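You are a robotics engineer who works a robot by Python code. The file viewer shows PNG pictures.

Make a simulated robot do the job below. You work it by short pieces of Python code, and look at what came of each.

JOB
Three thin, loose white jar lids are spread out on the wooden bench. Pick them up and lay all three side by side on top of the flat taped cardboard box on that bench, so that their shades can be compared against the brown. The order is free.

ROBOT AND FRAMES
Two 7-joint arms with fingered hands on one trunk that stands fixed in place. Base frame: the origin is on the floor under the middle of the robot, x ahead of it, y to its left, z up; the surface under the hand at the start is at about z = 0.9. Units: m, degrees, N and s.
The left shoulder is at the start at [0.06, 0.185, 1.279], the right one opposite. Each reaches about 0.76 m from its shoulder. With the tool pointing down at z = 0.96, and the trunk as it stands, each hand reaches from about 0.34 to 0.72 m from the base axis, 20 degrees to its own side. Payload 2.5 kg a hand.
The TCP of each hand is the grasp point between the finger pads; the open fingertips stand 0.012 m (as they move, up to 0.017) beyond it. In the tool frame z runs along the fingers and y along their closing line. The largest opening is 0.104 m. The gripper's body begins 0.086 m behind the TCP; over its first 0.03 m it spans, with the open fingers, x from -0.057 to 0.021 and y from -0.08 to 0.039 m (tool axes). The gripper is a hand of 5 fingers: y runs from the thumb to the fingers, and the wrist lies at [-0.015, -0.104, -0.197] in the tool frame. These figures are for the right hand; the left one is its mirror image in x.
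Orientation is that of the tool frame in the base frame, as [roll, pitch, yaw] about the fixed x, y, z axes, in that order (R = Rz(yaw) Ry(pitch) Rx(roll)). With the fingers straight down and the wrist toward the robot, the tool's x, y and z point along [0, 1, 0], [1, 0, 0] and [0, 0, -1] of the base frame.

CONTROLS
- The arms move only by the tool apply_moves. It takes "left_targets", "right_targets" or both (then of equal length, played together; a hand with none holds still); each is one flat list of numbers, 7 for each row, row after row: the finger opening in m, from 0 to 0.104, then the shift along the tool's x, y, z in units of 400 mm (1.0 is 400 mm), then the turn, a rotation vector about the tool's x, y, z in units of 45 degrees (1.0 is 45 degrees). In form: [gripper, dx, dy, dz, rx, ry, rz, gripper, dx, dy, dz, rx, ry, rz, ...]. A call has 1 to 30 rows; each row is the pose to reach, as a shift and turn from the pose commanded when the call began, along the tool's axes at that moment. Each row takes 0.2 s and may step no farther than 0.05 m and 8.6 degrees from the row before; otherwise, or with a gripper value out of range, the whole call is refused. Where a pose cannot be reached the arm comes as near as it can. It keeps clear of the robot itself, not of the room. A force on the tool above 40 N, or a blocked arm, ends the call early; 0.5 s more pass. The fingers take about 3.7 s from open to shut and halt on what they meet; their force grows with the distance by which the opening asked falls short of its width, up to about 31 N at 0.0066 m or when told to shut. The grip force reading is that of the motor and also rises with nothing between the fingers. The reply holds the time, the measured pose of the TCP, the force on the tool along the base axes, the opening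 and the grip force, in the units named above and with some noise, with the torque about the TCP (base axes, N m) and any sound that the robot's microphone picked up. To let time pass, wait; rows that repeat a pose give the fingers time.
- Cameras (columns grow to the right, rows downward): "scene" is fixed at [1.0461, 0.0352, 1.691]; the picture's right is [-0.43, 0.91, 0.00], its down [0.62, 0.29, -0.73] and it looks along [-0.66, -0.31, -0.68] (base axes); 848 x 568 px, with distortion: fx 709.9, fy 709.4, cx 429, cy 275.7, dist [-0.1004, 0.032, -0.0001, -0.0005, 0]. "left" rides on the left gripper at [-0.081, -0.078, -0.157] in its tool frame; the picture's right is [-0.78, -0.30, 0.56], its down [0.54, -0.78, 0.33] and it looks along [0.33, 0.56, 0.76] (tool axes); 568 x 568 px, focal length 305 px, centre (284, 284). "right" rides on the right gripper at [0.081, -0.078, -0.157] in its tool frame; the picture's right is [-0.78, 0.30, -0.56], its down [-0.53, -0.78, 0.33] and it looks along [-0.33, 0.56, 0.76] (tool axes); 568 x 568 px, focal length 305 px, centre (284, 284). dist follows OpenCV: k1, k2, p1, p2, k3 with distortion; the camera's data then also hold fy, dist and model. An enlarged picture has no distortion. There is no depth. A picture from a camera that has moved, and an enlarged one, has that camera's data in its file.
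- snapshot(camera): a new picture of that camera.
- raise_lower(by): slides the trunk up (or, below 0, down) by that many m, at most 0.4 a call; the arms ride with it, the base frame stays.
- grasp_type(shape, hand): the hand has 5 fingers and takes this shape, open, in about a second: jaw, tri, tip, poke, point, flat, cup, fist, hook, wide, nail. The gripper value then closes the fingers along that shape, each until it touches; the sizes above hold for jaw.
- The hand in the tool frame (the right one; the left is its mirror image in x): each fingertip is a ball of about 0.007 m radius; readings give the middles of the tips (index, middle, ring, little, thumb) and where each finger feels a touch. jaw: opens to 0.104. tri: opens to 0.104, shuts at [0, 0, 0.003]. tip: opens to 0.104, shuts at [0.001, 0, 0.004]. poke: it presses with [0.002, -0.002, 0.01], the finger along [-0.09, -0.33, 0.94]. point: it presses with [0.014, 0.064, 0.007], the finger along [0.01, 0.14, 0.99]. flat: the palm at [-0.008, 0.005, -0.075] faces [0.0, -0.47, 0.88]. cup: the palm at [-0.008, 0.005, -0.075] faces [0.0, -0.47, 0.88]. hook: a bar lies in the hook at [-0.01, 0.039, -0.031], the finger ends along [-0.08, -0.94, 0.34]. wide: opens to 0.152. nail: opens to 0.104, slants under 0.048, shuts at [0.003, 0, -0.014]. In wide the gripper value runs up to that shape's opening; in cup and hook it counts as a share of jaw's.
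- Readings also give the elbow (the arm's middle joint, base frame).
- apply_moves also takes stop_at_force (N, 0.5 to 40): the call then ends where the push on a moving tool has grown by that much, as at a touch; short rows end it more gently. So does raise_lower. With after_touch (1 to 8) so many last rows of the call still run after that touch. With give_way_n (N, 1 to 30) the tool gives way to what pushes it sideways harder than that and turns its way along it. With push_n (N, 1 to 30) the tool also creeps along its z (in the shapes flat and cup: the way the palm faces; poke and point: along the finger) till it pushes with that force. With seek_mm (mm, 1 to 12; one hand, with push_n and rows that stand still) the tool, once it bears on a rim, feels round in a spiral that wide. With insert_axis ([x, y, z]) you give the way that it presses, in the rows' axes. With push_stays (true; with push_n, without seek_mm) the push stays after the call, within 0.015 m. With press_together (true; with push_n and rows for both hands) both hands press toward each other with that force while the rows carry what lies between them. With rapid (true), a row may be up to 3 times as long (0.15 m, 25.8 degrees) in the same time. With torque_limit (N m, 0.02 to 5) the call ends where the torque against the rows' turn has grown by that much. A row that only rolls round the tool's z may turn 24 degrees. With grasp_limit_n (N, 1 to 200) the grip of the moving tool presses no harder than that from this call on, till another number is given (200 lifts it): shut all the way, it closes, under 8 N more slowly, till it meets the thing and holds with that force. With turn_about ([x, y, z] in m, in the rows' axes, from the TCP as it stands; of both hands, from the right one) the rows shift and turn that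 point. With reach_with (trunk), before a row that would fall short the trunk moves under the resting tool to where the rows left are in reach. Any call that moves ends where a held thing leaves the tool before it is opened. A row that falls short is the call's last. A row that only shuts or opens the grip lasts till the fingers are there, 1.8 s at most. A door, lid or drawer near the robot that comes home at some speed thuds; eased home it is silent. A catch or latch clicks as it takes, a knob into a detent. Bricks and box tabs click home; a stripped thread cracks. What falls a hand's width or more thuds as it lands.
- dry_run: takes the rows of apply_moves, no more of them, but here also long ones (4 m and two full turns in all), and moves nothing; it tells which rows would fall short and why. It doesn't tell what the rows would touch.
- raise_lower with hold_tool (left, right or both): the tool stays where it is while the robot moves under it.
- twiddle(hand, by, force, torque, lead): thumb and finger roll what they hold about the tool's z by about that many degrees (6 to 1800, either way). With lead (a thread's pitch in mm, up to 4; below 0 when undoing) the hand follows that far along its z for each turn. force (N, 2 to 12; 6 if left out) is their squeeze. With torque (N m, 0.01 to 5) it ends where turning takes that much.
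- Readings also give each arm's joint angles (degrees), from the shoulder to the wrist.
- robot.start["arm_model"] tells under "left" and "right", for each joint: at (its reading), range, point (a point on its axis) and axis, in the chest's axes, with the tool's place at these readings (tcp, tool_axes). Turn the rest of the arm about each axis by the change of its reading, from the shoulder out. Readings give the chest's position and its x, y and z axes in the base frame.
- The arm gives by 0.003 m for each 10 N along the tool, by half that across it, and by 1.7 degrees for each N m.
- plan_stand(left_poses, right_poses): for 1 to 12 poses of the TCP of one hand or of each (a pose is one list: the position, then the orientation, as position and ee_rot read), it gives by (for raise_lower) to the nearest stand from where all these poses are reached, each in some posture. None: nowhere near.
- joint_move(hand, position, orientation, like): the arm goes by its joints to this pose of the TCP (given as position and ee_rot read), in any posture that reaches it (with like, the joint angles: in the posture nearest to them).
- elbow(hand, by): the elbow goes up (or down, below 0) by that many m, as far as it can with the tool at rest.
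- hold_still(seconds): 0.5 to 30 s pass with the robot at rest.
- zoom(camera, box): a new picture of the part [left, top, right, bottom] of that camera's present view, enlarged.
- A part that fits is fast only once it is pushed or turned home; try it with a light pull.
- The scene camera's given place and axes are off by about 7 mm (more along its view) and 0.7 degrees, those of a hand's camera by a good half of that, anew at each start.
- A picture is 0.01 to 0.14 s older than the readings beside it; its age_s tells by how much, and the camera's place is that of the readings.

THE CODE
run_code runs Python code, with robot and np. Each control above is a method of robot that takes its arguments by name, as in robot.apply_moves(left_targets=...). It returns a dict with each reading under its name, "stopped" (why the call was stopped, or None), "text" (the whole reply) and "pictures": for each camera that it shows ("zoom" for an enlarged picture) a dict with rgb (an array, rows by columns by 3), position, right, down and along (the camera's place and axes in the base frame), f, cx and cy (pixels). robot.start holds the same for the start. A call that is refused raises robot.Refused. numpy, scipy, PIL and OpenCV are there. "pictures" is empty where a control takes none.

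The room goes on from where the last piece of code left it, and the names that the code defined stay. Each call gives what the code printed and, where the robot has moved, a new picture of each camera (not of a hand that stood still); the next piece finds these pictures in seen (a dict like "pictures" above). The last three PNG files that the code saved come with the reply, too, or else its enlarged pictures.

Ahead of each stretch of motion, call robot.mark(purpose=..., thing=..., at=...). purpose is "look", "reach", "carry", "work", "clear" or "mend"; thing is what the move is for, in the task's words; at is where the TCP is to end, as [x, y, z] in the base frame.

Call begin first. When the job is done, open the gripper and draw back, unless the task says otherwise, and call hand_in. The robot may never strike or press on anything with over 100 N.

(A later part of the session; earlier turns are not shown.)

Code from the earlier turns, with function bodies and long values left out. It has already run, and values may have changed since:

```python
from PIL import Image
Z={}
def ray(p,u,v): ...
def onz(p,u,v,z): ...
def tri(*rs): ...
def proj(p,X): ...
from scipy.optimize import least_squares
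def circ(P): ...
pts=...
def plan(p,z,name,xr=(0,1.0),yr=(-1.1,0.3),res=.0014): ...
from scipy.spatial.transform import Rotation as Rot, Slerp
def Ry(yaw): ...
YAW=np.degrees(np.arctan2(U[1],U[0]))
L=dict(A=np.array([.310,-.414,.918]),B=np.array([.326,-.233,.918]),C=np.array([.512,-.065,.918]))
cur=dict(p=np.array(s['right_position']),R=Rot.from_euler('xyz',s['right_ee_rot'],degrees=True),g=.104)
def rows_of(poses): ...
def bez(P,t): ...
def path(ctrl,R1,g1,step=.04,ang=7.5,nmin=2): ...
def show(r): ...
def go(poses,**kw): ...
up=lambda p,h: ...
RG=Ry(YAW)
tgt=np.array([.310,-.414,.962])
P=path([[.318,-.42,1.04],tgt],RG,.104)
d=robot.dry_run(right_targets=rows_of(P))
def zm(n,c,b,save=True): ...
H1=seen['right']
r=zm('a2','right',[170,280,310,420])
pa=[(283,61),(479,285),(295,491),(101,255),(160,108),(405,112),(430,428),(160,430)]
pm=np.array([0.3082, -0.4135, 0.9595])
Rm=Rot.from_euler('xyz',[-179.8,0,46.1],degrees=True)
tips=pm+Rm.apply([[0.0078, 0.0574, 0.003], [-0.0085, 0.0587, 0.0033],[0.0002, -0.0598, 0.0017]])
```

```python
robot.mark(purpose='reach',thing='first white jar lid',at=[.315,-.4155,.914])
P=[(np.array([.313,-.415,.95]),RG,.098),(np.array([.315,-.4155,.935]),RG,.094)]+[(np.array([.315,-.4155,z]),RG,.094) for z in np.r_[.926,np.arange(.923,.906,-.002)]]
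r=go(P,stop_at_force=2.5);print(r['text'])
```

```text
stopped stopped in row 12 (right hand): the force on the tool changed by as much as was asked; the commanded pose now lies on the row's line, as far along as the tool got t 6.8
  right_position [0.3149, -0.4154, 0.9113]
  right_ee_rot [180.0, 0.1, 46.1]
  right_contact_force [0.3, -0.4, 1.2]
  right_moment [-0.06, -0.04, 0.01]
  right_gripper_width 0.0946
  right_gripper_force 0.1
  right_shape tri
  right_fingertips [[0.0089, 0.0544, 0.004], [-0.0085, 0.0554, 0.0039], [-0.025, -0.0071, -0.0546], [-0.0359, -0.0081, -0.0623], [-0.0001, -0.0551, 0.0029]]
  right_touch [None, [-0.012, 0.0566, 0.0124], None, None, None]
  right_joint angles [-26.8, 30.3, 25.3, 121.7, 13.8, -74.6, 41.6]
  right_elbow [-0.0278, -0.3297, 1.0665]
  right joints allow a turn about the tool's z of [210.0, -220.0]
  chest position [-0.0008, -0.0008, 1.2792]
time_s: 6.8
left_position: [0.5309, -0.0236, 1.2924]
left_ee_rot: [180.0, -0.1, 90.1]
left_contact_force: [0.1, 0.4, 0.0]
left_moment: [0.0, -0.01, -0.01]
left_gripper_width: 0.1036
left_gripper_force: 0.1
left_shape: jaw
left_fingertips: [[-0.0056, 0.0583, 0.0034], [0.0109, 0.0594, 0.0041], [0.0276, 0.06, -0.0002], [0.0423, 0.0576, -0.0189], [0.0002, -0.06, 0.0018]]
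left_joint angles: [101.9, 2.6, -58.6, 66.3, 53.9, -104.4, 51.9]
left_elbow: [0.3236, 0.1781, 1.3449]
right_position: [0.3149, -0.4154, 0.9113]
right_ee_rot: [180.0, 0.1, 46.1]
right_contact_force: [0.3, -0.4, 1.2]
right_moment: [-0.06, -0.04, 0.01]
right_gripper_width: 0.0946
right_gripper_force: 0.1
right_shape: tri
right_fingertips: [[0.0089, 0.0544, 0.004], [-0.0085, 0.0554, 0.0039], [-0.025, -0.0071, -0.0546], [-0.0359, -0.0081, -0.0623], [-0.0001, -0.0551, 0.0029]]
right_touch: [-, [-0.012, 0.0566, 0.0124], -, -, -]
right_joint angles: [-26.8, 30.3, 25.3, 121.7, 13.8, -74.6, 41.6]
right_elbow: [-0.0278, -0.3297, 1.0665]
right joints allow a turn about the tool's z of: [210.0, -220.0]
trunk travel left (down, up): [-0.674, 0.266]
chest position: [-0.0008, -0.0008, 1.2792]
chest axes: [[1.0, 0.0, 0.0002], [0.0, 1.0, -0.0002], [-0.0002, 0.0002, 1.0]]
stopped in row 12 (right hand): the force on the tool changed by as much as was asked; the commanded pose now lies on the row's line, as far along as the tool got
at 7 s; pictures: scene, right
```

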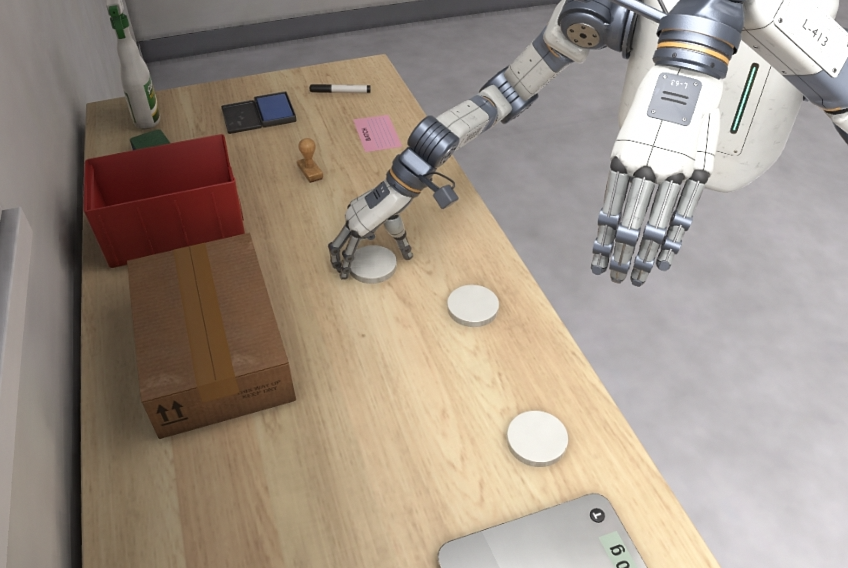

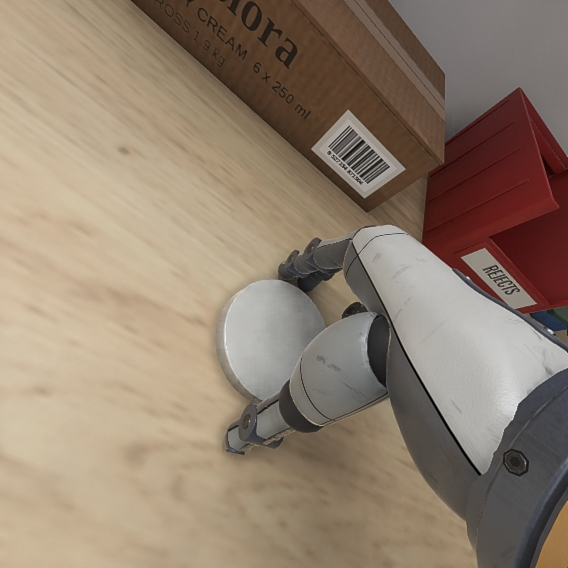

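```python
zm('a3','right',[180,250,390,460]);zm('sh2','scene',[305,205,445,305])
```

```text
at 7 s; pictures: a3.png, sh2.png
```

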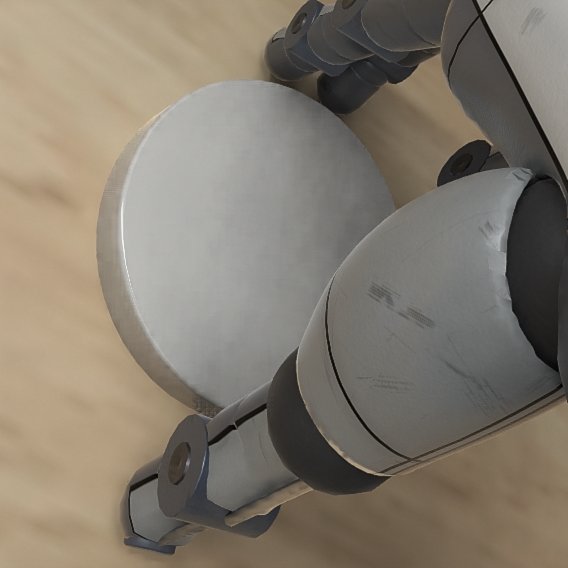

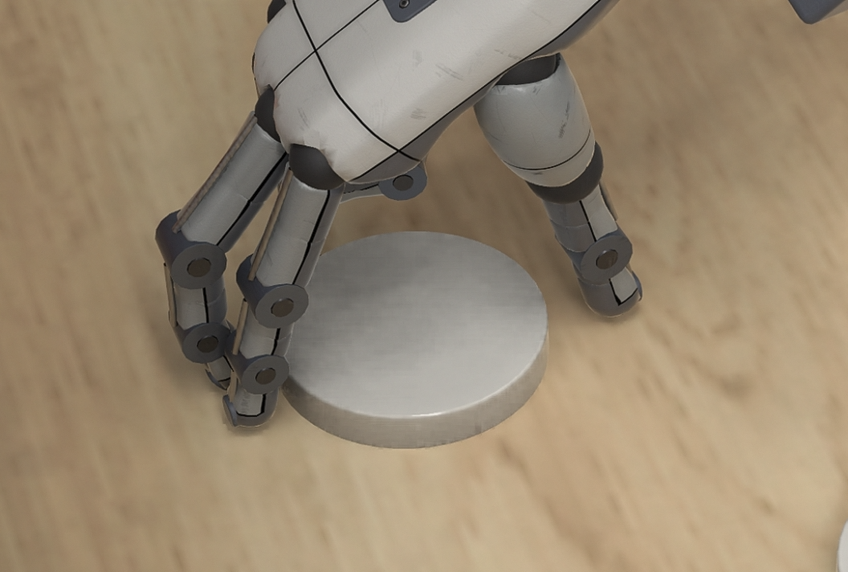

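```python
c,_=circ(np.array([onz(Z['a3'],u,v,.911) for u,v in [(248,80),(122,225),(165,108),(340,118),(390,195),(160,340),(215,402)]]));print(c,_,RG.inv().apply(np.r_[c[:2],.911]-cur['p']))
cur['R']=RG;cur['p']=np.array([.315,-.4155,.9113])
q=np.array([.315,-.4155,.9138])
robot.mark(purpose='reach',thing='first white jar lid',at=list(q))
r=go([(q,RG,.088),(q,RG,.066)],grasp_limit_n=10)
zm('a3','right',[180,250,390,460]);zm('sh2','scene',[305,205,445,305])
```

```text
[ 0.3165 -0.4183  0.0391] 0.0008330912642616692 [-0.001   0.0032  0.0003]
stopped None t 8.5
  right_position [0.3143, -0.4148, 0.9146]
  right_ee_rot [-179.7, 0.0, 46.1]
  right_contact_force [0.1, -0.1, 0.1]
  right_moment [0.05, -0.01, 0.0]
  right_gripper_width 0.0775
  right_gripper_force 9.7
  right_shape tri
  right_fingertips [[0.0076, 0.0425, 0.004], [-0.0093, 0.0427, 0.0034], [-0.0246, -0.0067, -0.0638], [-0.0364, -0.0068, -0.0683], [0.0001, -0.0448, 0.0044]]
  right_touch [[0.0073, 0.0378, 0.0043], [-0.0083, 0.0383, 0.0038], None, None, [-0.001, -0.0402, 0.0029]]
  right_joint angles [-26.7, 30.5, 25.6, 122.0, 14.3, -75.2, 41.5]
  right_elbow [-0.026, -0.3312, 1.0667]
  right joints allow a turn about the tool's z of [210.0, -220.0]
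  chest position [-0.0006, -0.001, 1.2792]
at 9 s; pictures: scene, right, a3.png, sh2.png
```

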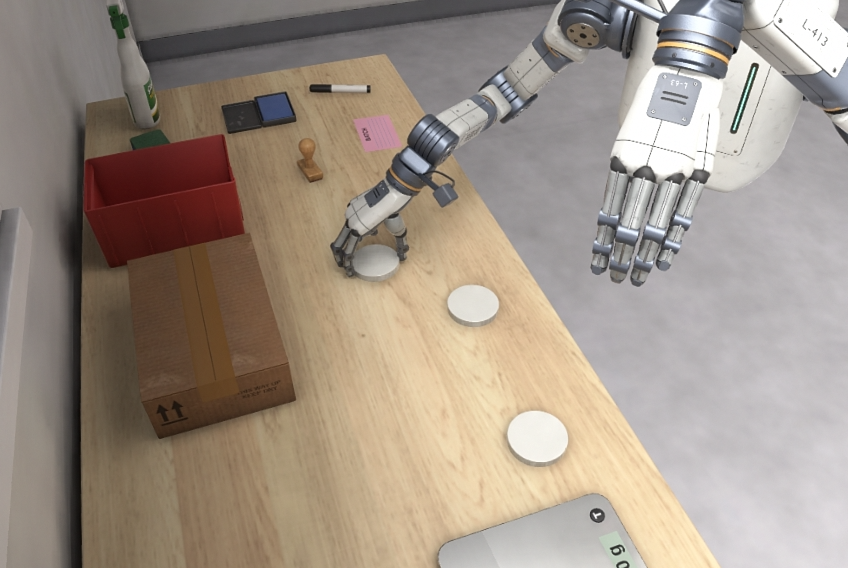

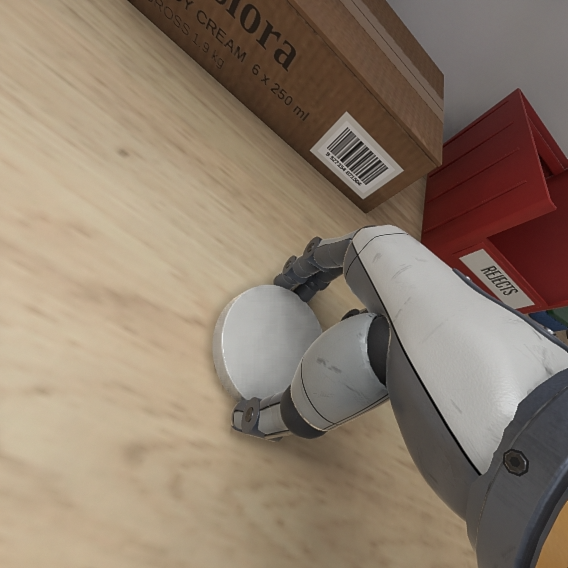

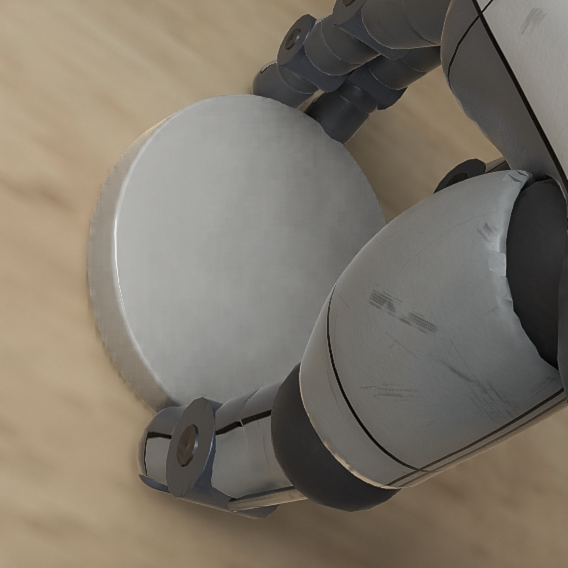

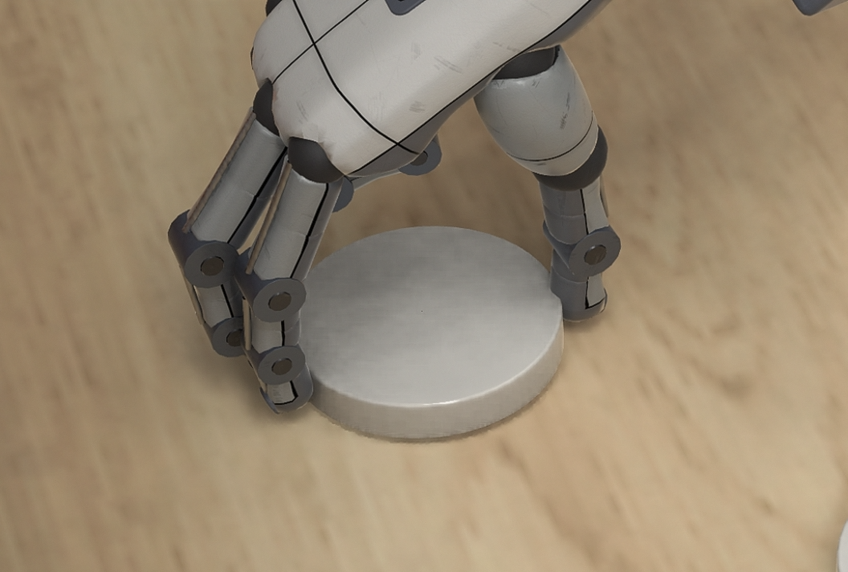

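```python
ZT=.8995
# small bundle adjustment: camera offsets (in each camera's own axes), box, lids
def adj(p,d):
    M=np.stack([p['right'],p['down'],p['along']],1)
    M2=M@Rot.from_rotvec(d[3:]).as_matrix()
    q=dict(p);q.update(position=p['position']+M@d[:3],right=M2[:,0],down=M2[:,1],along=M2[:,2]);return q
def boxpts(b):
    c=np.r_[b[:2],0];u=np.array([np.cos(b[2]),np.sin(b[2]),0]);v=np.array([u[1],-u[0],0])
    T=[c+u*b[3]/2*i+v*b[4]/2*j for i,j in[(1,-1),(1,1),(-1,1),(-1,-1)]]
    return np.array([t+[0,0,b[5]] for t in T]+[t+[0,0,ZT] for t in T])
bo=[('box',0,551,361),('box',1,183,461),('box',2,150,114),('box',3,456,45),('box',4,569,455),('box',5,226,552),
    ('r_box',0,124,72),('r_box',4,64,138),('r_box',1,315,69),('rb2',4,27,71),('rb2',3,521,329),('rb2',2,547,177),('rb2',7,421,395)]
co=[(0,)+pts['A'],(1,)+pts['B'],(2,)+pts['C'],(0,)+pts['Ar'],(1,)+pts['Br'],(2,)+pts['Cl'],(0,'a2',pa),
    (3,'a3',[(240,95),(115,240),(165,120),(340,145),(383,215),(150,365)]),(3,'sh2',[(432,226),(563,318),(425,404),(318,262)])]
cam=lambda n:0 if n in('box','lids','lid3','sh','sh2') else 2 if n=='l_lid' else 1
held=np.array([0.3143,-0.4148,0])+RG.apply([-.0007,-.0007,0])
def res(x):
    D=x[:18].reshape(3,6);b=x[18:24];Lc=x[24:32].reshape(4,2);rad=x[32];kn=np.r_[x[33:35],ZT];zh=x[35];out=[]
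    out+=list((D[0]/np.r_[[.007]*3,[.012]*3]))+list((D[1]/np.r_[[.004]*3,[.007]*3]))+list((D[2]/np.r_[[.004]*3,[.007]*3]))
    BP=boxpts(b)
    for n,i,u,v in bo:
        o,d=ray(adj(Z[n],D[cam(n)]),u,v);out+=list(np.cross(BP[i]-o,d)/.001)
    for n,u,v in[('lids',141,491),('r_lids',484,143),('rb2',39,326)]:
        o,d=ray(adj(Z[n],D[cam(n)]),u,v);out+=list(np.cross(kn-o,d)/.001)
    for i,n,pp in co:
        p=adj(Z[n],D[cam(n)])
        for u,v in pp: out.append((np.linalg.norm(onz(p,u,v,zh if i==3 else ZT+.012)[:2]-Lc[i])-rad)/.001)
    out+=list((Lc[3]-held[:2])/.001)+[(zh-.9125)/.001]
    return np.array(out)
x0=np.r_[np.zeros(18),.56,-.54,.8,.28,.187,.985,L['A'][:2],L['B'][:2],L['C'][:2],held[:2],.039,.45,-.356,.912]
sol=least_squares(res,x0,x_scale=.01);x=sol.x;D=x[:18].reshape(3,6)
print(D,'\nbox',x[18:24],np.degrees(x[20]),'\nlids',x[24:32],x[32:],'rms',np.sqrt(np.mean(sol.fun**2)),np.abs(sol.fun).max())
print(boxpts(x[18:24]))
```

```text
[[-0.0065 -0.0021  0.0033 -0.011  -0.0017 -0.0124]
 [ 0.0009 -0.0002  0.0027  0.0017  0.0013 -0.0033]
 [-0.0009  0.0005  0.0007 -0.0004 -0.0019  0.0009]] 
box [ 0.5713 -0.546   0.8099  0.274   0.1857  0.9819] 46.406621487658555 
lids [ 0.316  -0.4186  0.3305 -0.235   0.5149 -0.0646  0.3129 -0.4156] [ 0.039   0.4534 -0.3592  0.9129] rms 0.45476504330261114 1.672374872099827
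[[ 0.5985 -0.3827  0.9819]
 [ 0.733  -0.5108  0.9819]
 [ 0.5441 -0.7092  0.9819]
 [ 0.4096 -0.5812  0.9819]
 [ 0.5985 -0.3827  0.8995]
 [ 0.733  -0.5108  0.8995]
 [ 0.5441 -0.7092  0.8995]
 [ 0.4096 -0.5812  0.8995]]
at 9 s; pictures: none, as the robot has not moved
```

```python
BB=x[18:24].copy();BC=np.r_[BB[:2],BB[5]];U=np.array([np.cos(BB[2]),np.sin(BB[2]),0]);V=np.array([U[1],-U[0],0])
slots=[BC+U*a-V*0.032 for a in(-.085,0,.085)];print(slots)
LB=np.r_[x[26:28],0];LC=np.r_[x[28:30],0]
def clear(P):
    for p,R,g in P:
        d=p-BC;print(np.round(p,3),'gap to box %.3f'%np.hypot(max(0,abs(d@U)-BB[3]/2-.04),max(0,abs(d@V)-BB[4]/2-.068)),'over top %.3f'%(p[2]-.015-BC[2]))
t=up(slots[0],.027)
P=path([up(cur['p'],.15),up(t,.07)-.04*V,t],RG,.066,step=.038);clear(P)
d=robot.dry_run(right_targets=rows_of(P));print(d['text'])
if d['text'].startswith('every'):
    robot.mark(purpose='carry',thing='first white jar lid',at=list(up(slots[0],.014)))
    r=go(P)
    zm('a4','right',[130,180,430,480]);zm('sb','scene',[100,180,320,330])
```

```text
[array([ 0.4895, -0.5855,  0.9819]), array([ 0.5481, -0.5239,  0.9819]), array([ 0.6067, -0.4624,  0.9819])]
[ 0.315 -0.416  0.927] gap to box 0.114 over top -0.070
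[ 0.318 -0.418  0.947] gap to box 0.111 over top -0.050
[ 0.324 -0.425  0.973] gap to box 0.102 over top -0.024
[ 0.337 -0.437  1.   ] gap to box 0.084 over top 0.003
[ 0.356 -0.456  1.023] gap to box 0.057 over top 0.026
[ 0.38  -0.479  1.039] gap to box 0.024 over top 0.042
[ 0.406 -0.504  1.048] gap to box 0.000 over top 0.051
[ 0.431 -0.529  1.049] gap to box 0.000 over top 0.052
[ 0.454 -0.551  1.043] gap to box 0.000 over top 0.046
[ 0.472 -0.569  1.032] gap to box 0.000 over top 0.035
[ 0.484 -0.58   1.019] gap to box 0.000 over top 0.022
[ 0.49  -0.585  1.009] gap to box 0.000 over top 0.012
every row is in reach
right fingertips at the last pose, as now bent (base frame): [[0.526, -0.61, 1.005], [0.514, -0.622, 1.005], [0.467, -0.598, 1.072], [0.459, -0.606, 1.077], [0.457, -0.554, 1.005]]
stopped None t 11.3
  right_position [0.4897, -0.5857, 1.011]
  right_ee_rot [-179.7, -0.1, 46.0]
  right_contact_force [0.3, 0.1, 0.3]
  right_moment [-0.02, 0.05, 0.02]
  right_gripper_width 0.0755
  right_gripper_force 9.7
  right_shape tri
  right_fingertips [[0.0076, 0.0425, 0.004], [-0.0093, 0.0427, 0.0034], [-0.0247, -0.0039, -0.0667], [-0.0372, -0.0061, -0.071], [0.0004, -0.0444, 0.0033]]
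  right_touch [[0.0069, 0.0378, 0.0041], [-0.0075, 0.0384, 0.0043], None, None, [-0.0016, -0.0407, 0.0018]]
  right_joint angles [39.5, 52.1, -2.0, 54.8, 29.5, -68.1, 18.2]
  right_elbow [0.1828, -0.4002, 1.1644]
  right joints allow a turn about the tool's z of [50.0, -40.0]
  chest position [-0.0004, -0.0011, 1.2792]
at 11 s; pictures: scene, right, a4.png, sb.png
```

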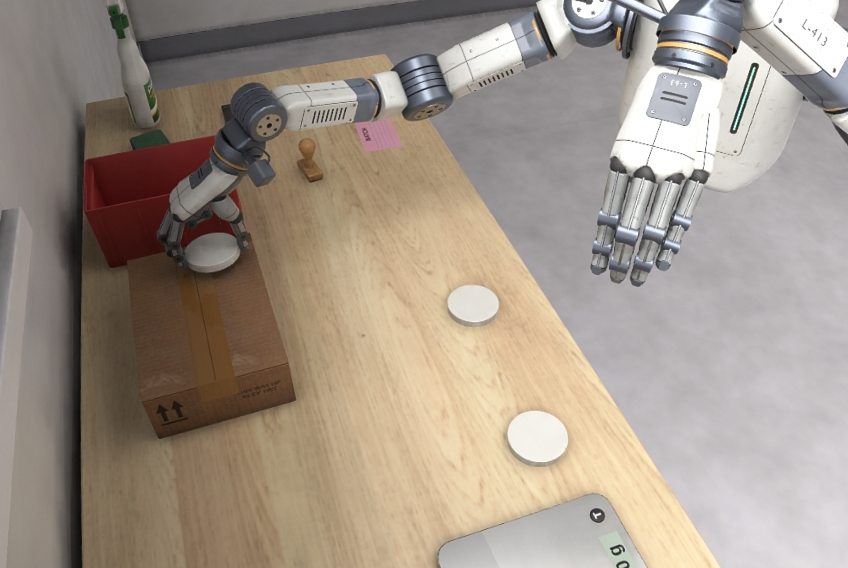

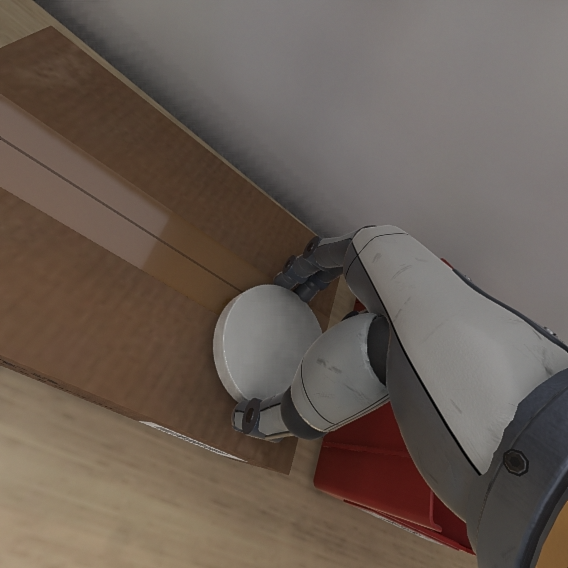

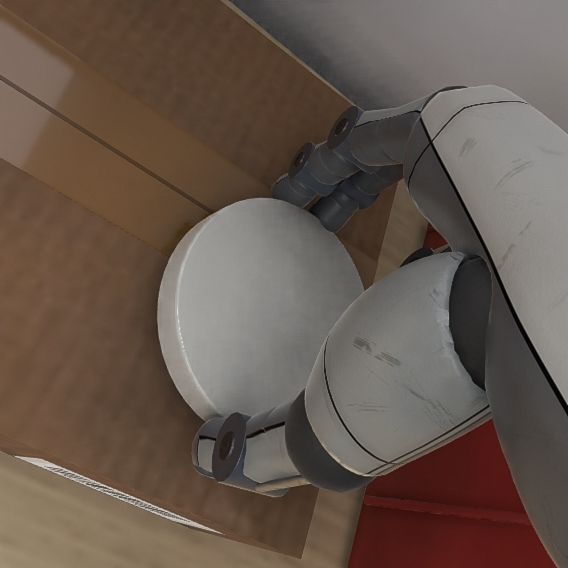

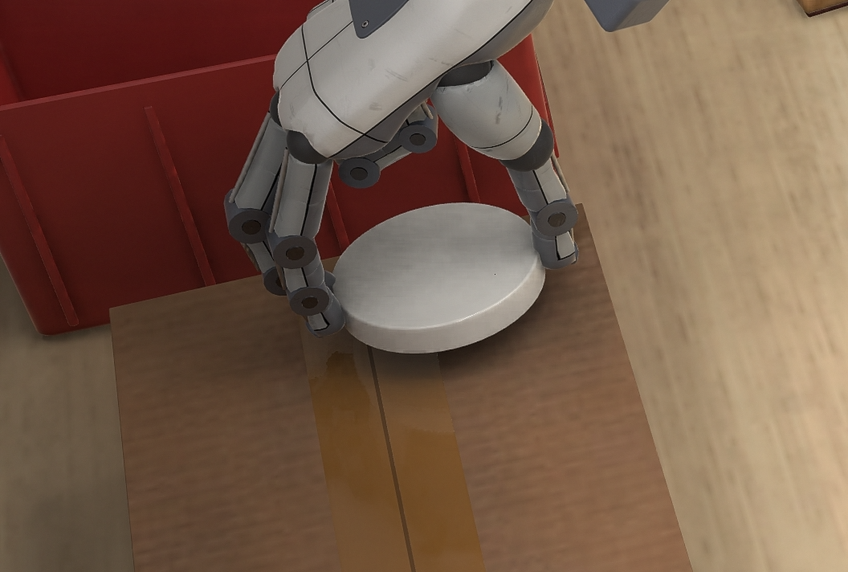

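```python
H=adj(seen['right'],D[1]);print(seen['right']['position'])
for uv in[(291,473),(51,25)]:
    q=onz(H,*uv,BC[2]);print(q,(q-BC)@U,(q-BC)@V)
def fit3(obs,c0):
    def f(y):
        n=np.array([y[3],y[4],1]);n/=np.linalg.norm(n);out=[]
        for p,pp in obs:
            for u,v in pp:
                o,d=ray(p,u,v);X=o+d*((y[:3]-o)@n)/(d@n);out.append(np.linalg.norm(X-y[:3])-.039)
        return np.array(out)
    r=least_squares(f,np.r_[c0,0,0],x_scale=.01);n=np.r_[r.x[3:],0]
    print(r.x[:3],'uv',(r.x[:3]-BC)@U,(r.x[:3]-BC)@V,'tilt',np.degrees(n@U),np.degrees(n@V),np.abs(r.fun).max())
fit3([(adj(Z['a4'],D[1]),[(262,198),(177,305),(210,215),(335,235),(362,285),(200,390)]),(adj(Z['sb'],D[0]),[(460,202),(543,252),(410,327),(334,279),(490,308),(380,223)])],cur['p'])
```

```text
[ 0.4899 -0.4742  1.1679]
[ 0.4095 -0.5822  0.9819] -0.13782847546480537 -0.09224669207648628
[ 0.7347 -0.5104  0.9819] 0.13846139948877464 0.09383873401104637
[ 0.4876 -0.5858  1.0098] uv -0.08655924844760005 -0.03317546096668874 tilt -3.6805998226261942 0.9665083067794847 0.0009298792038801365
at 11 s; pictures: none, as the robot has not moved
```

```python
q=slots[0]+.001*U
P=[(np.r_[q[:2],z],RG,.066) for z in np.r_[1.004,np.arange(1.000,.9905,-.0015)]]
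r=go(P,stop_at_force=3)
zm('a4','right',[130,180,430,480]);zm('sb','scene',[100,180,320,330])
```

```text
stopped stopped in row 8 (right hand): the force on the tool changed by as much as was asked; the commanded pose now lies on the row's line, as far along as the tool got t 13.4
  right_position [0.4897, -0.5845, 0.9955]
  right_ee_rot [179.8, 0.0, 46.0]
  right_contact_force [-0.6, -0.1, 0.4]
  right_moment [-0.02, 0.02, 0.0]
  right_gripper_width 0.0754
  right_gripper_force 10.3
  right_shape tri
  right_fingertips [[0.0087, 0.043, 0.0036], [-0.0093, 0.0427, 0.0034], [-0.0247, -0.0039, -0.0667], [-0.0372, -0.0061, -0.071], [0.0004, -0.0444, 0.0033]]
  right_touch [[0.0069, 0.0372, 0.0039], [-0.0086, 0.0377, 0.0025], None, None, [-0.0005, -0.0403, 0.0016]]
  right_joint angles [37.6, 51.4, -1.7, 54.5, 29.0, -65.7, 18.8]
  right_elbow [0.1794, -0.3965, 1.1546]
  right joints allow a turn about the tool's z of [50.0, -40.0]
  chest position [-0.0007, -0.0009, 1.2792]
at 13 s; pictures: scene, right, a4.png, sb.png
```

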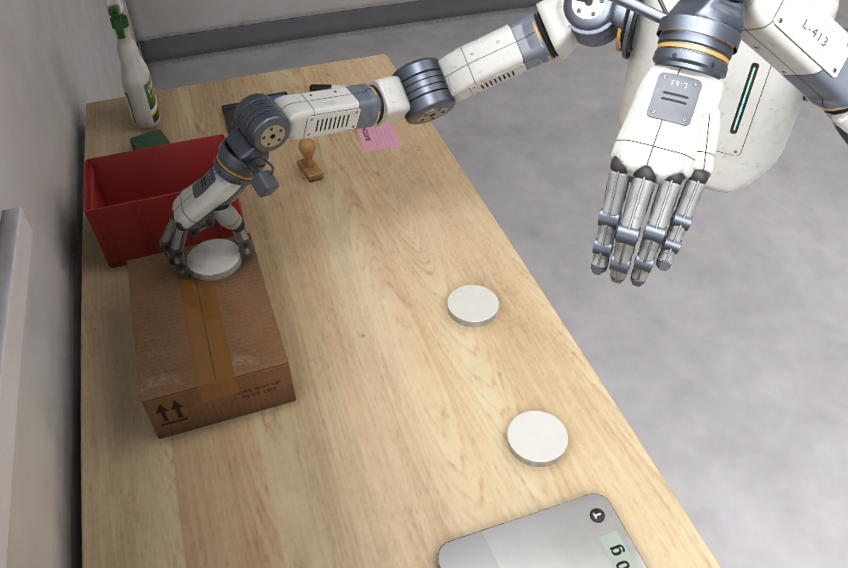

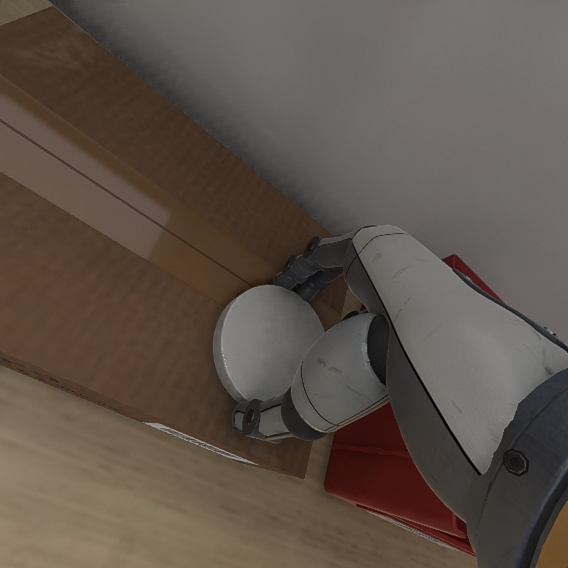

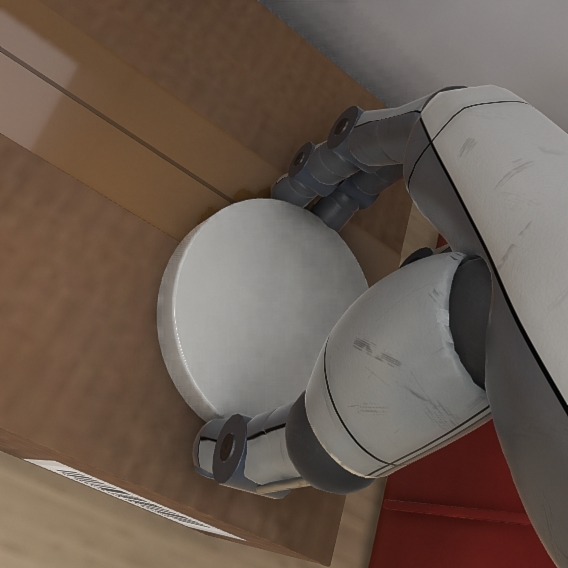

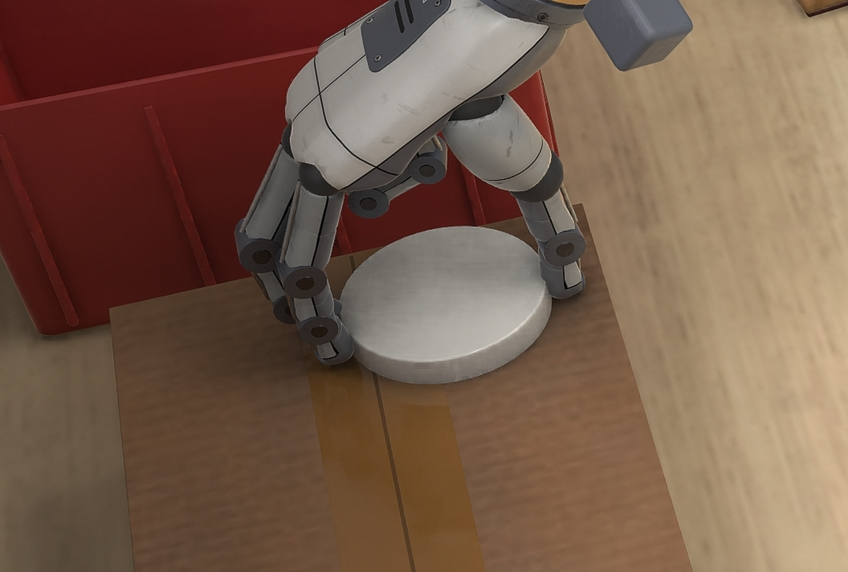

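```python
cur['R']=RG;cur['p']=np.r_[q[:2],.9955]
robot.mark(purpose='clear',thing='first white jar lid',at=list(cur['p']))
r=go([(cur['p'],RG,.094)])
t=np.r_[LB[:2],.935]
P=path([up(cur['p'],.10),np.r_[LB[:2]+[.04,-.12],1.04],np.r_[LB[:2],.99],t],RG,.098,step=.042);clear(P)
d=robot.dry_run(right_targets=rows_of(P));print(d['text'])
if d['text'].startswith('every') and r['right_gripper_width']>.088:
    robot.mark(purpose='reach',thing='second white jar lid',at=[*LB[:2],.913])
    r=go(P)
    zm('b1','right',[170,250,380,460]);zm('sb','scene',[100,180,320,330]);zm('sb2','scene',[400,230,550,340])
```

```text
stopped None t 14.7
  right_position [0.4898, -0.5844, 0.9954]
  right_ee_rot [179.9, 0.0, 46.0]
  right_contact_force [0.5, -1.0, -0.4]
  right_mean force [-0.05, 0.21, 0.37]
  right_moment [0.0, -0.02, 0.01]
  right_gripper_width 0.0953
  right_gripper_force 0.0
  right_shape tri
  right_fingertips [[0.0087, 0.054, 0.0036], [-0.0093, 0.0553, 0.0039], [-0.0253, -0.0065, -0.0573], [-0.0379, -0.0074, -0.0633], [0.0006, -0.0548, 0.003]]
  right_joint angles [37.7, 51.3, -1.7, 54.4, 29.0, -65.7, 18.7]
  right_elbow [0.1791, -0.3937, 1.1574]
  right joints allow a turn about the tool's z of [50.0, -40.0]
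  chest position [-0.0006, -0.001, 1.2792]
[ 0.489 -0.583  1.008] gap to box 0.000 over top 0.011
[ 0.485 -0.574  1.025] gap to box 0.000 over top 0.028
[ 0.474 -0.554  1.039] gap to box 0.000 over top 0.042
[ 0.461 -0.527  1.046] gap to box 0.000 over top 0.049
[ 0.445 -0.495  1.048] gap to box 0.000 over top 0.051
[ 0.429 -0.461  1.045] gap to box 0.001 over top 0.049
[ 0.412 -0.425  1.04 ] gap to box 0.037 over top 0.043
[ 0.396 -0.39   1.032] gap to box 0.074 over top 0.035
[ 0.38  -0.355  1.022] gap to box 0.110 over top 0.025
[ 0.365 -0.322  1.01 ] gap to box 0.143 over top 0.013
[ 0.353 -0.292  0.996] gap to box 0.172 over top -0.001
[ 0.343 -0.267  0.981] gap to box 0.197 over top -0.016
[ 0.335 -0.248  0.964] gap to box 0.216 over top -0.033
[ 0.331 -0.237  0.948] gap to box 0.226 over top -0.049
[ 0.33  -0.235  0.935] gap to box 0.228 over top -0.062
every row is in reach
right fingertips at the last pose, as now bent (base frame): [[0.375, -0.266, 0.931], [0.363, -0.28, 0.931], [0.308, -0.248, 0.992], [0.299, -0.256, 0.998], [0.291, -0.197, 0.932]]
stopped None t 18.1
  right_position [0.3295, -0.2355, 0.9352]
  right_ee_rot [179.9, 0.0, 46.0]
  right_contact_force [-0.4, -0.1, -0.5]
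  right_moment [0.02, -0.01, 0.02]
  right_gripper_width 0.0967
  right_gripper_force 0.1
  right_shape tri
  right_fingertips [[0.0088, 0.0557, 0.0035], [-0.0091, 0.0564, 0.0042], [-0.0258, -0.0074, -0.0551], [-0.0361, -0.0091, -0.0616], [-0.0005, -0.0564, 0.003]]
  right_joint angles [-6.2, 35.0, -22.5, 136.2, -7.2, -105.1, 74.1]
  right_elbow [0.0539, -0.3332, 1.0554]
  right joints allow a turn about the tool's z of [30.0, -80.0]
  chest position [-0.0006, -0.001, 1.2793]
at 18 s; pictures: scene, right, b1.png, sb.png, sb2.png
```

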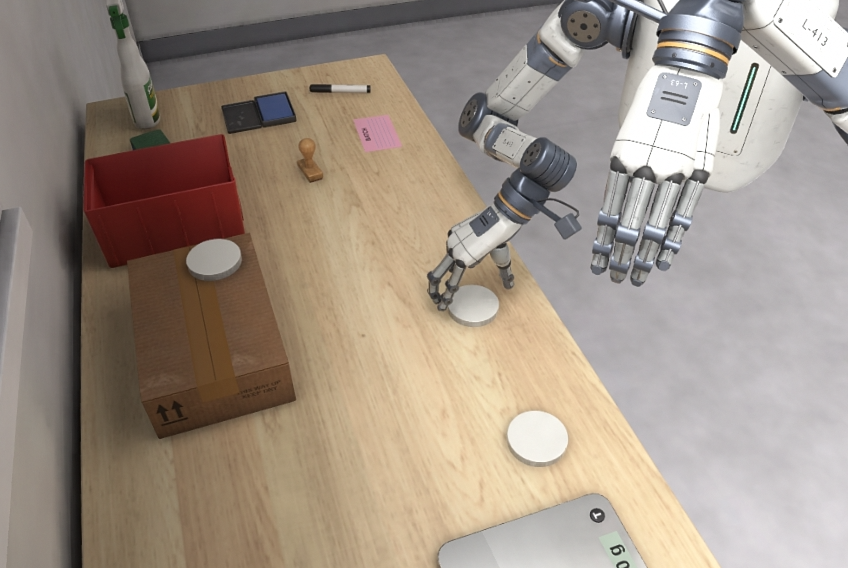

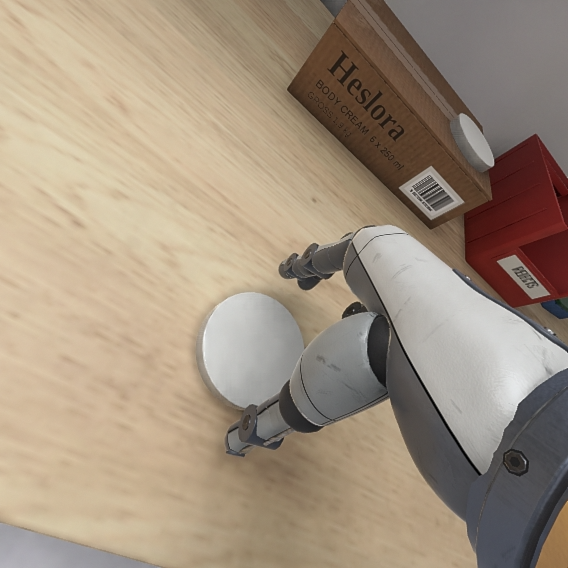

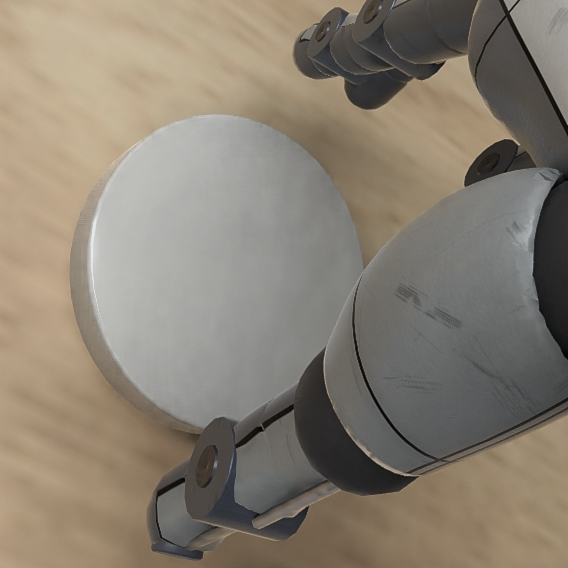

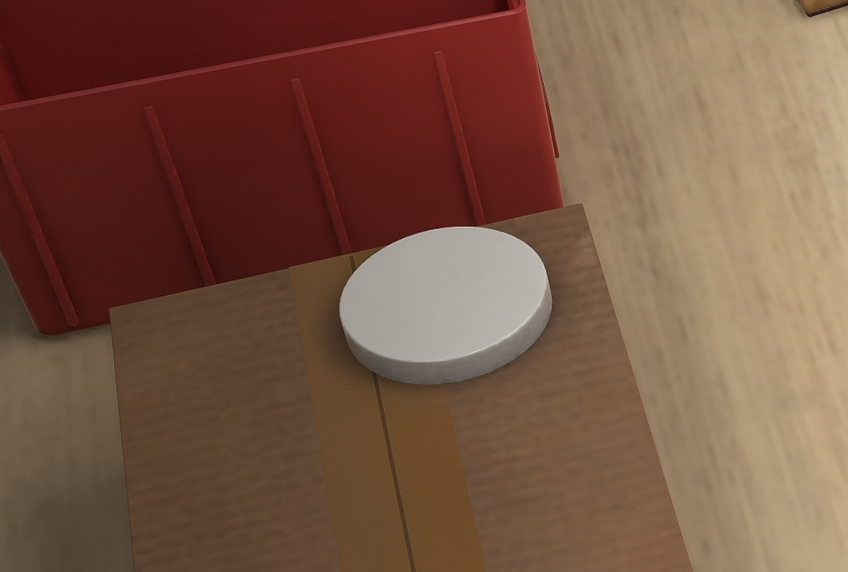

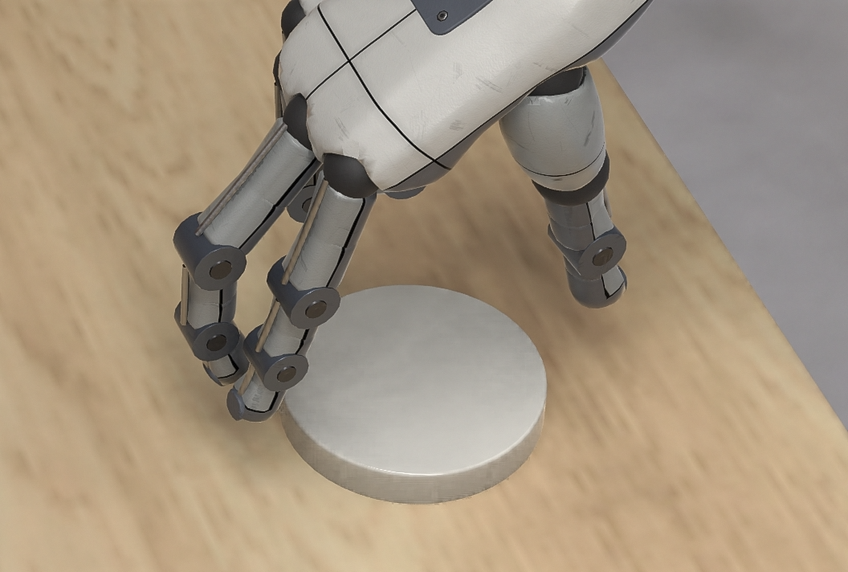

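```python
c,e=circ(np.array([onz(adj(Z['b1'],D[1]),u,v,ZT+.012) for u,v in [(215,114),(90,262),(135,147),(320,165),(361,255),(125,372),(190,424)]]));print(c,e)
cA,eA=circ(np.array([onz(adj(Z['sb'],D[0]),u,v,BC[2]+.012) for u,v in [(462,226),(549,282),(425,362),(340,308)]]));print(cA,eA,(np.r_[cA[:2],0]-BC)@U,(np.r_[cA[:2],0]-BC)@V)
if np.linalg.norm(c[:2]-LB[:2])<.004:
    g=np.r_[(c[:2]+LB[:2])/2,.9127]+.001*V+.0005*U
    robot.mark(purpose='reach',thing='second white jar lid',at=list(g))
    r=go([(up(g,.012),RG,.098),(up(g,.004),RG,.094),(g,RG,.090),(g,RG,.066)],grasp_limit_n=10)
    zm('b2','right',[180,250,390,460]);zm('sb2','scene',[400,230,550,340])
```

```text
[ 0.3298 -0.234   0.0389] 0.00035940165774032973
[ 0.4875 -0.5867  0.0398] 7.985124877753214e-05 -0.08729459966830955 -0.03261828700451852
stopped None t 20.1
  right_position [0.33, -0.2346, 0.914]
  right_ee_rot [179.9, 0.0, 46.0]
  right_contact_force [-0.1, -0.2, 0.0]
  right_moment [0.02, 0.02, 0.03]
  right_gripper_width 0.0729
  right_gripper_force 10.0
  right_shape tri
  right_fingertips [[0.0082, 0.0432, 0.0039], [-0.0085, 0.0443, 0.0038], [-0.0244, -0.0066, -0.0599], [-0.0358, -0.0078, -0.0663], [0.0004, -0.0439, 0.0021]]
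  right_touch [[0.0072, 0.0377, 0.0042], [-0.0078, 0.0397, 0.004], None, None, [-0.0015, -0.0398, 0.0036]]
  right_joint angles [-8.1, 34.5, -23.7, 132.6, -9.2, -100.5, 75.7]
  right_elbow [0.0461, -0.3289, 1.049]
  right joints allow a turn about the tool's z of [40.0, -80.0]
  chest position [-0.0006, -0.001, 1.2793]
at 20 s; pictures: scene, right, b2.png, sb2.png
```

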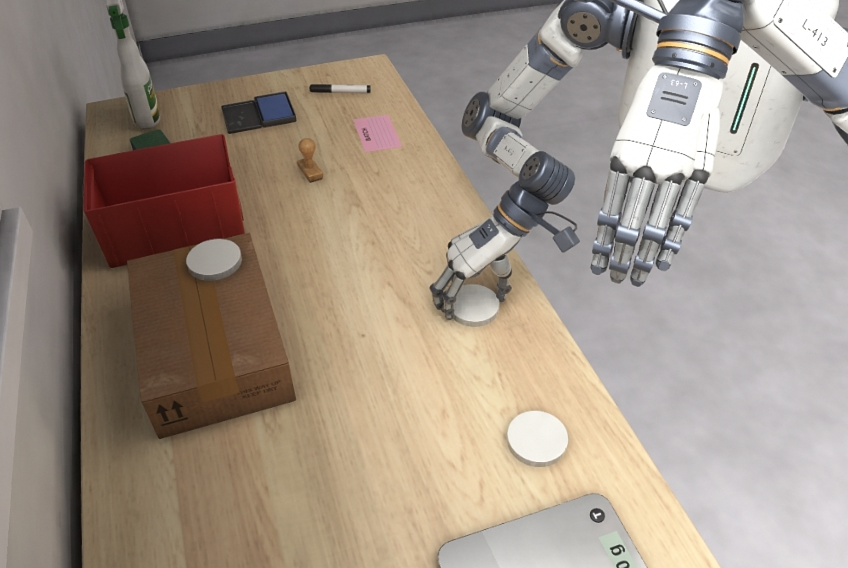

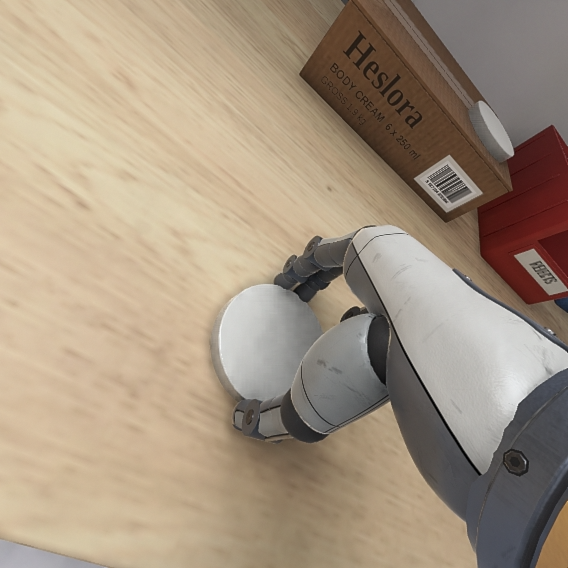

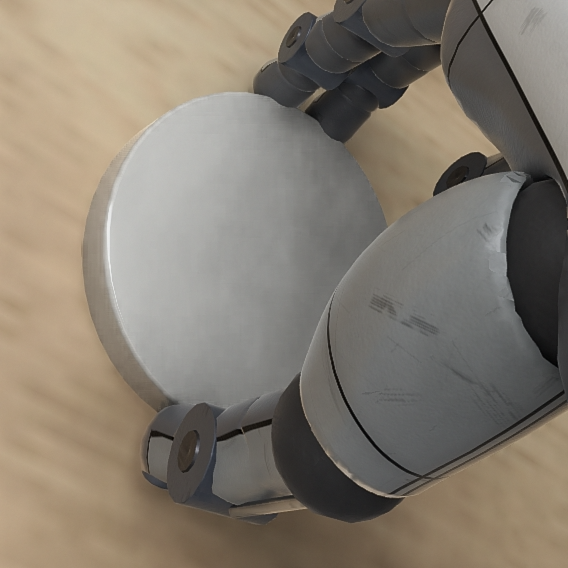

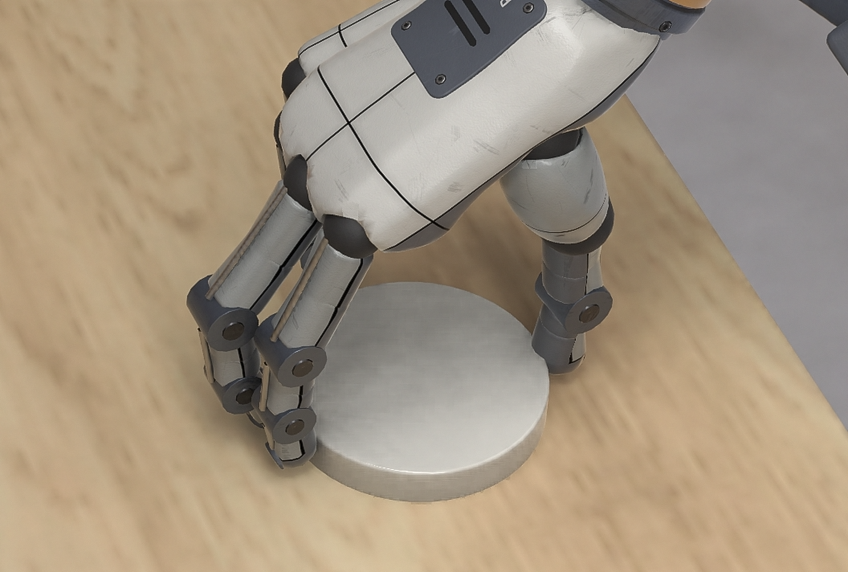

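```python
t=up(slots[1],.030)
P=path([up(cur['p'],.08),np.r_[cur['p'][:2]+[.06,-.08],1.06],up(t,.06)-.03*V,t],RG,.066,step=.038);clear(P)
d=robot.dry_run(right_targets=rows_of(P));print(d['text'])
if d['text'].startswith('every'):
    robot.mark(purpose='carry',thing='second white jar lid',at=list(up(slots[1],.014)))
    r=go(P)
    zm('b4','right',[130,180,430,480]);zm('sb','scene',[110,210,330,360])
```

```text
[ 0.332 -0.235  0.924] gap to box 0.227 over top -0.073
[ 0.334 -0.239  0.941] gap to box 0.223 over top -0.056
[ 0.341 -0.247  0.961] gap to box 0.212 over top -0.035
[ 0.351 -0.262  0.982] gap to box 0.194 over top -0.015
[ 0.366 -0.282  1.   ] gap to box 0.170 over top 0.003
[ 0.384 -0.306  1.016] gap to box 0.140 over top 0.019
[ 0.403 -0.333  1.028] gap to box 0.108 over top 0.031
[ 0.424 -0.361  1.037] gap to box 0.073 over top 0.040
[ 0.445 -0.39   1.043] gap to box 0.038 over top 0.046
[ 0.466 -0.418  1.047] gap to box 0.004 over top 0.050
[ 0.486 -0.445  1.047] gap to box 0.000 over top 0.050
[ 0.505 -0.469  1.044] gap to box 0.000 over top 0.047
[ 0.521 -0.491  1.039] gap to box 0.000 over top 0.042
[ 0.534 -0.508  1.031] gap to box 0.000 over top 0.034
[ 0.543 -0.519  1.021] gap to box 0.000 over top 0.024
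[ 0.548 -0.524  1.012] gap to box 0.000 over top 0.015
every row is in reach
right fingertips at the last pose, as now bent (base frame): [[0.584, -0.548, 1.008], [0.573, -0.561, 1.008], [0.525, -0.537, 1.072], [0.517, -0.544, 1.078], [0.516, -0.493, 1.009]]
stopped None t 23.7
  right_position [0.5495, -0.5248, 1.013]
  right_ee_rot [180.0, 0.0, 46.1]
  right_contact_force [0.1, 0.5, 0.5]
  right_moment [0.0, -0.03, -0.01]
  right_gripper_width 0.0729
  right_gripper_force 10.0
  right_shape tri
  right_fingertips [[0.0094, 0.0432, 0.0045], [-0.0085, 0.0443, 0.0038], [-0.024, -0.0043, -0.0655], [-0.037, -0.0056, -0.071], [0.0004, -0.0439, 0.0021]]
  right_touch [[0.0071, 0.0379, 0.0036], [-0.008, 0.0391, 0.0032], None, None, [-0.001, -0.0388, 0.003]]
  right_joint angles [49.7, 42.5, -8.9, 51.3, 19.4, -69.8, 24.8]
  right_elbow [0.2269, -0.3665, 1.162]
  right joints allow a turn about the tool's z of [40.0, -40.0]
  chest position [-0.0005, -0.001, 1.2793]
at 24 s; pictures: scene, right, b4.png, sb.png
```

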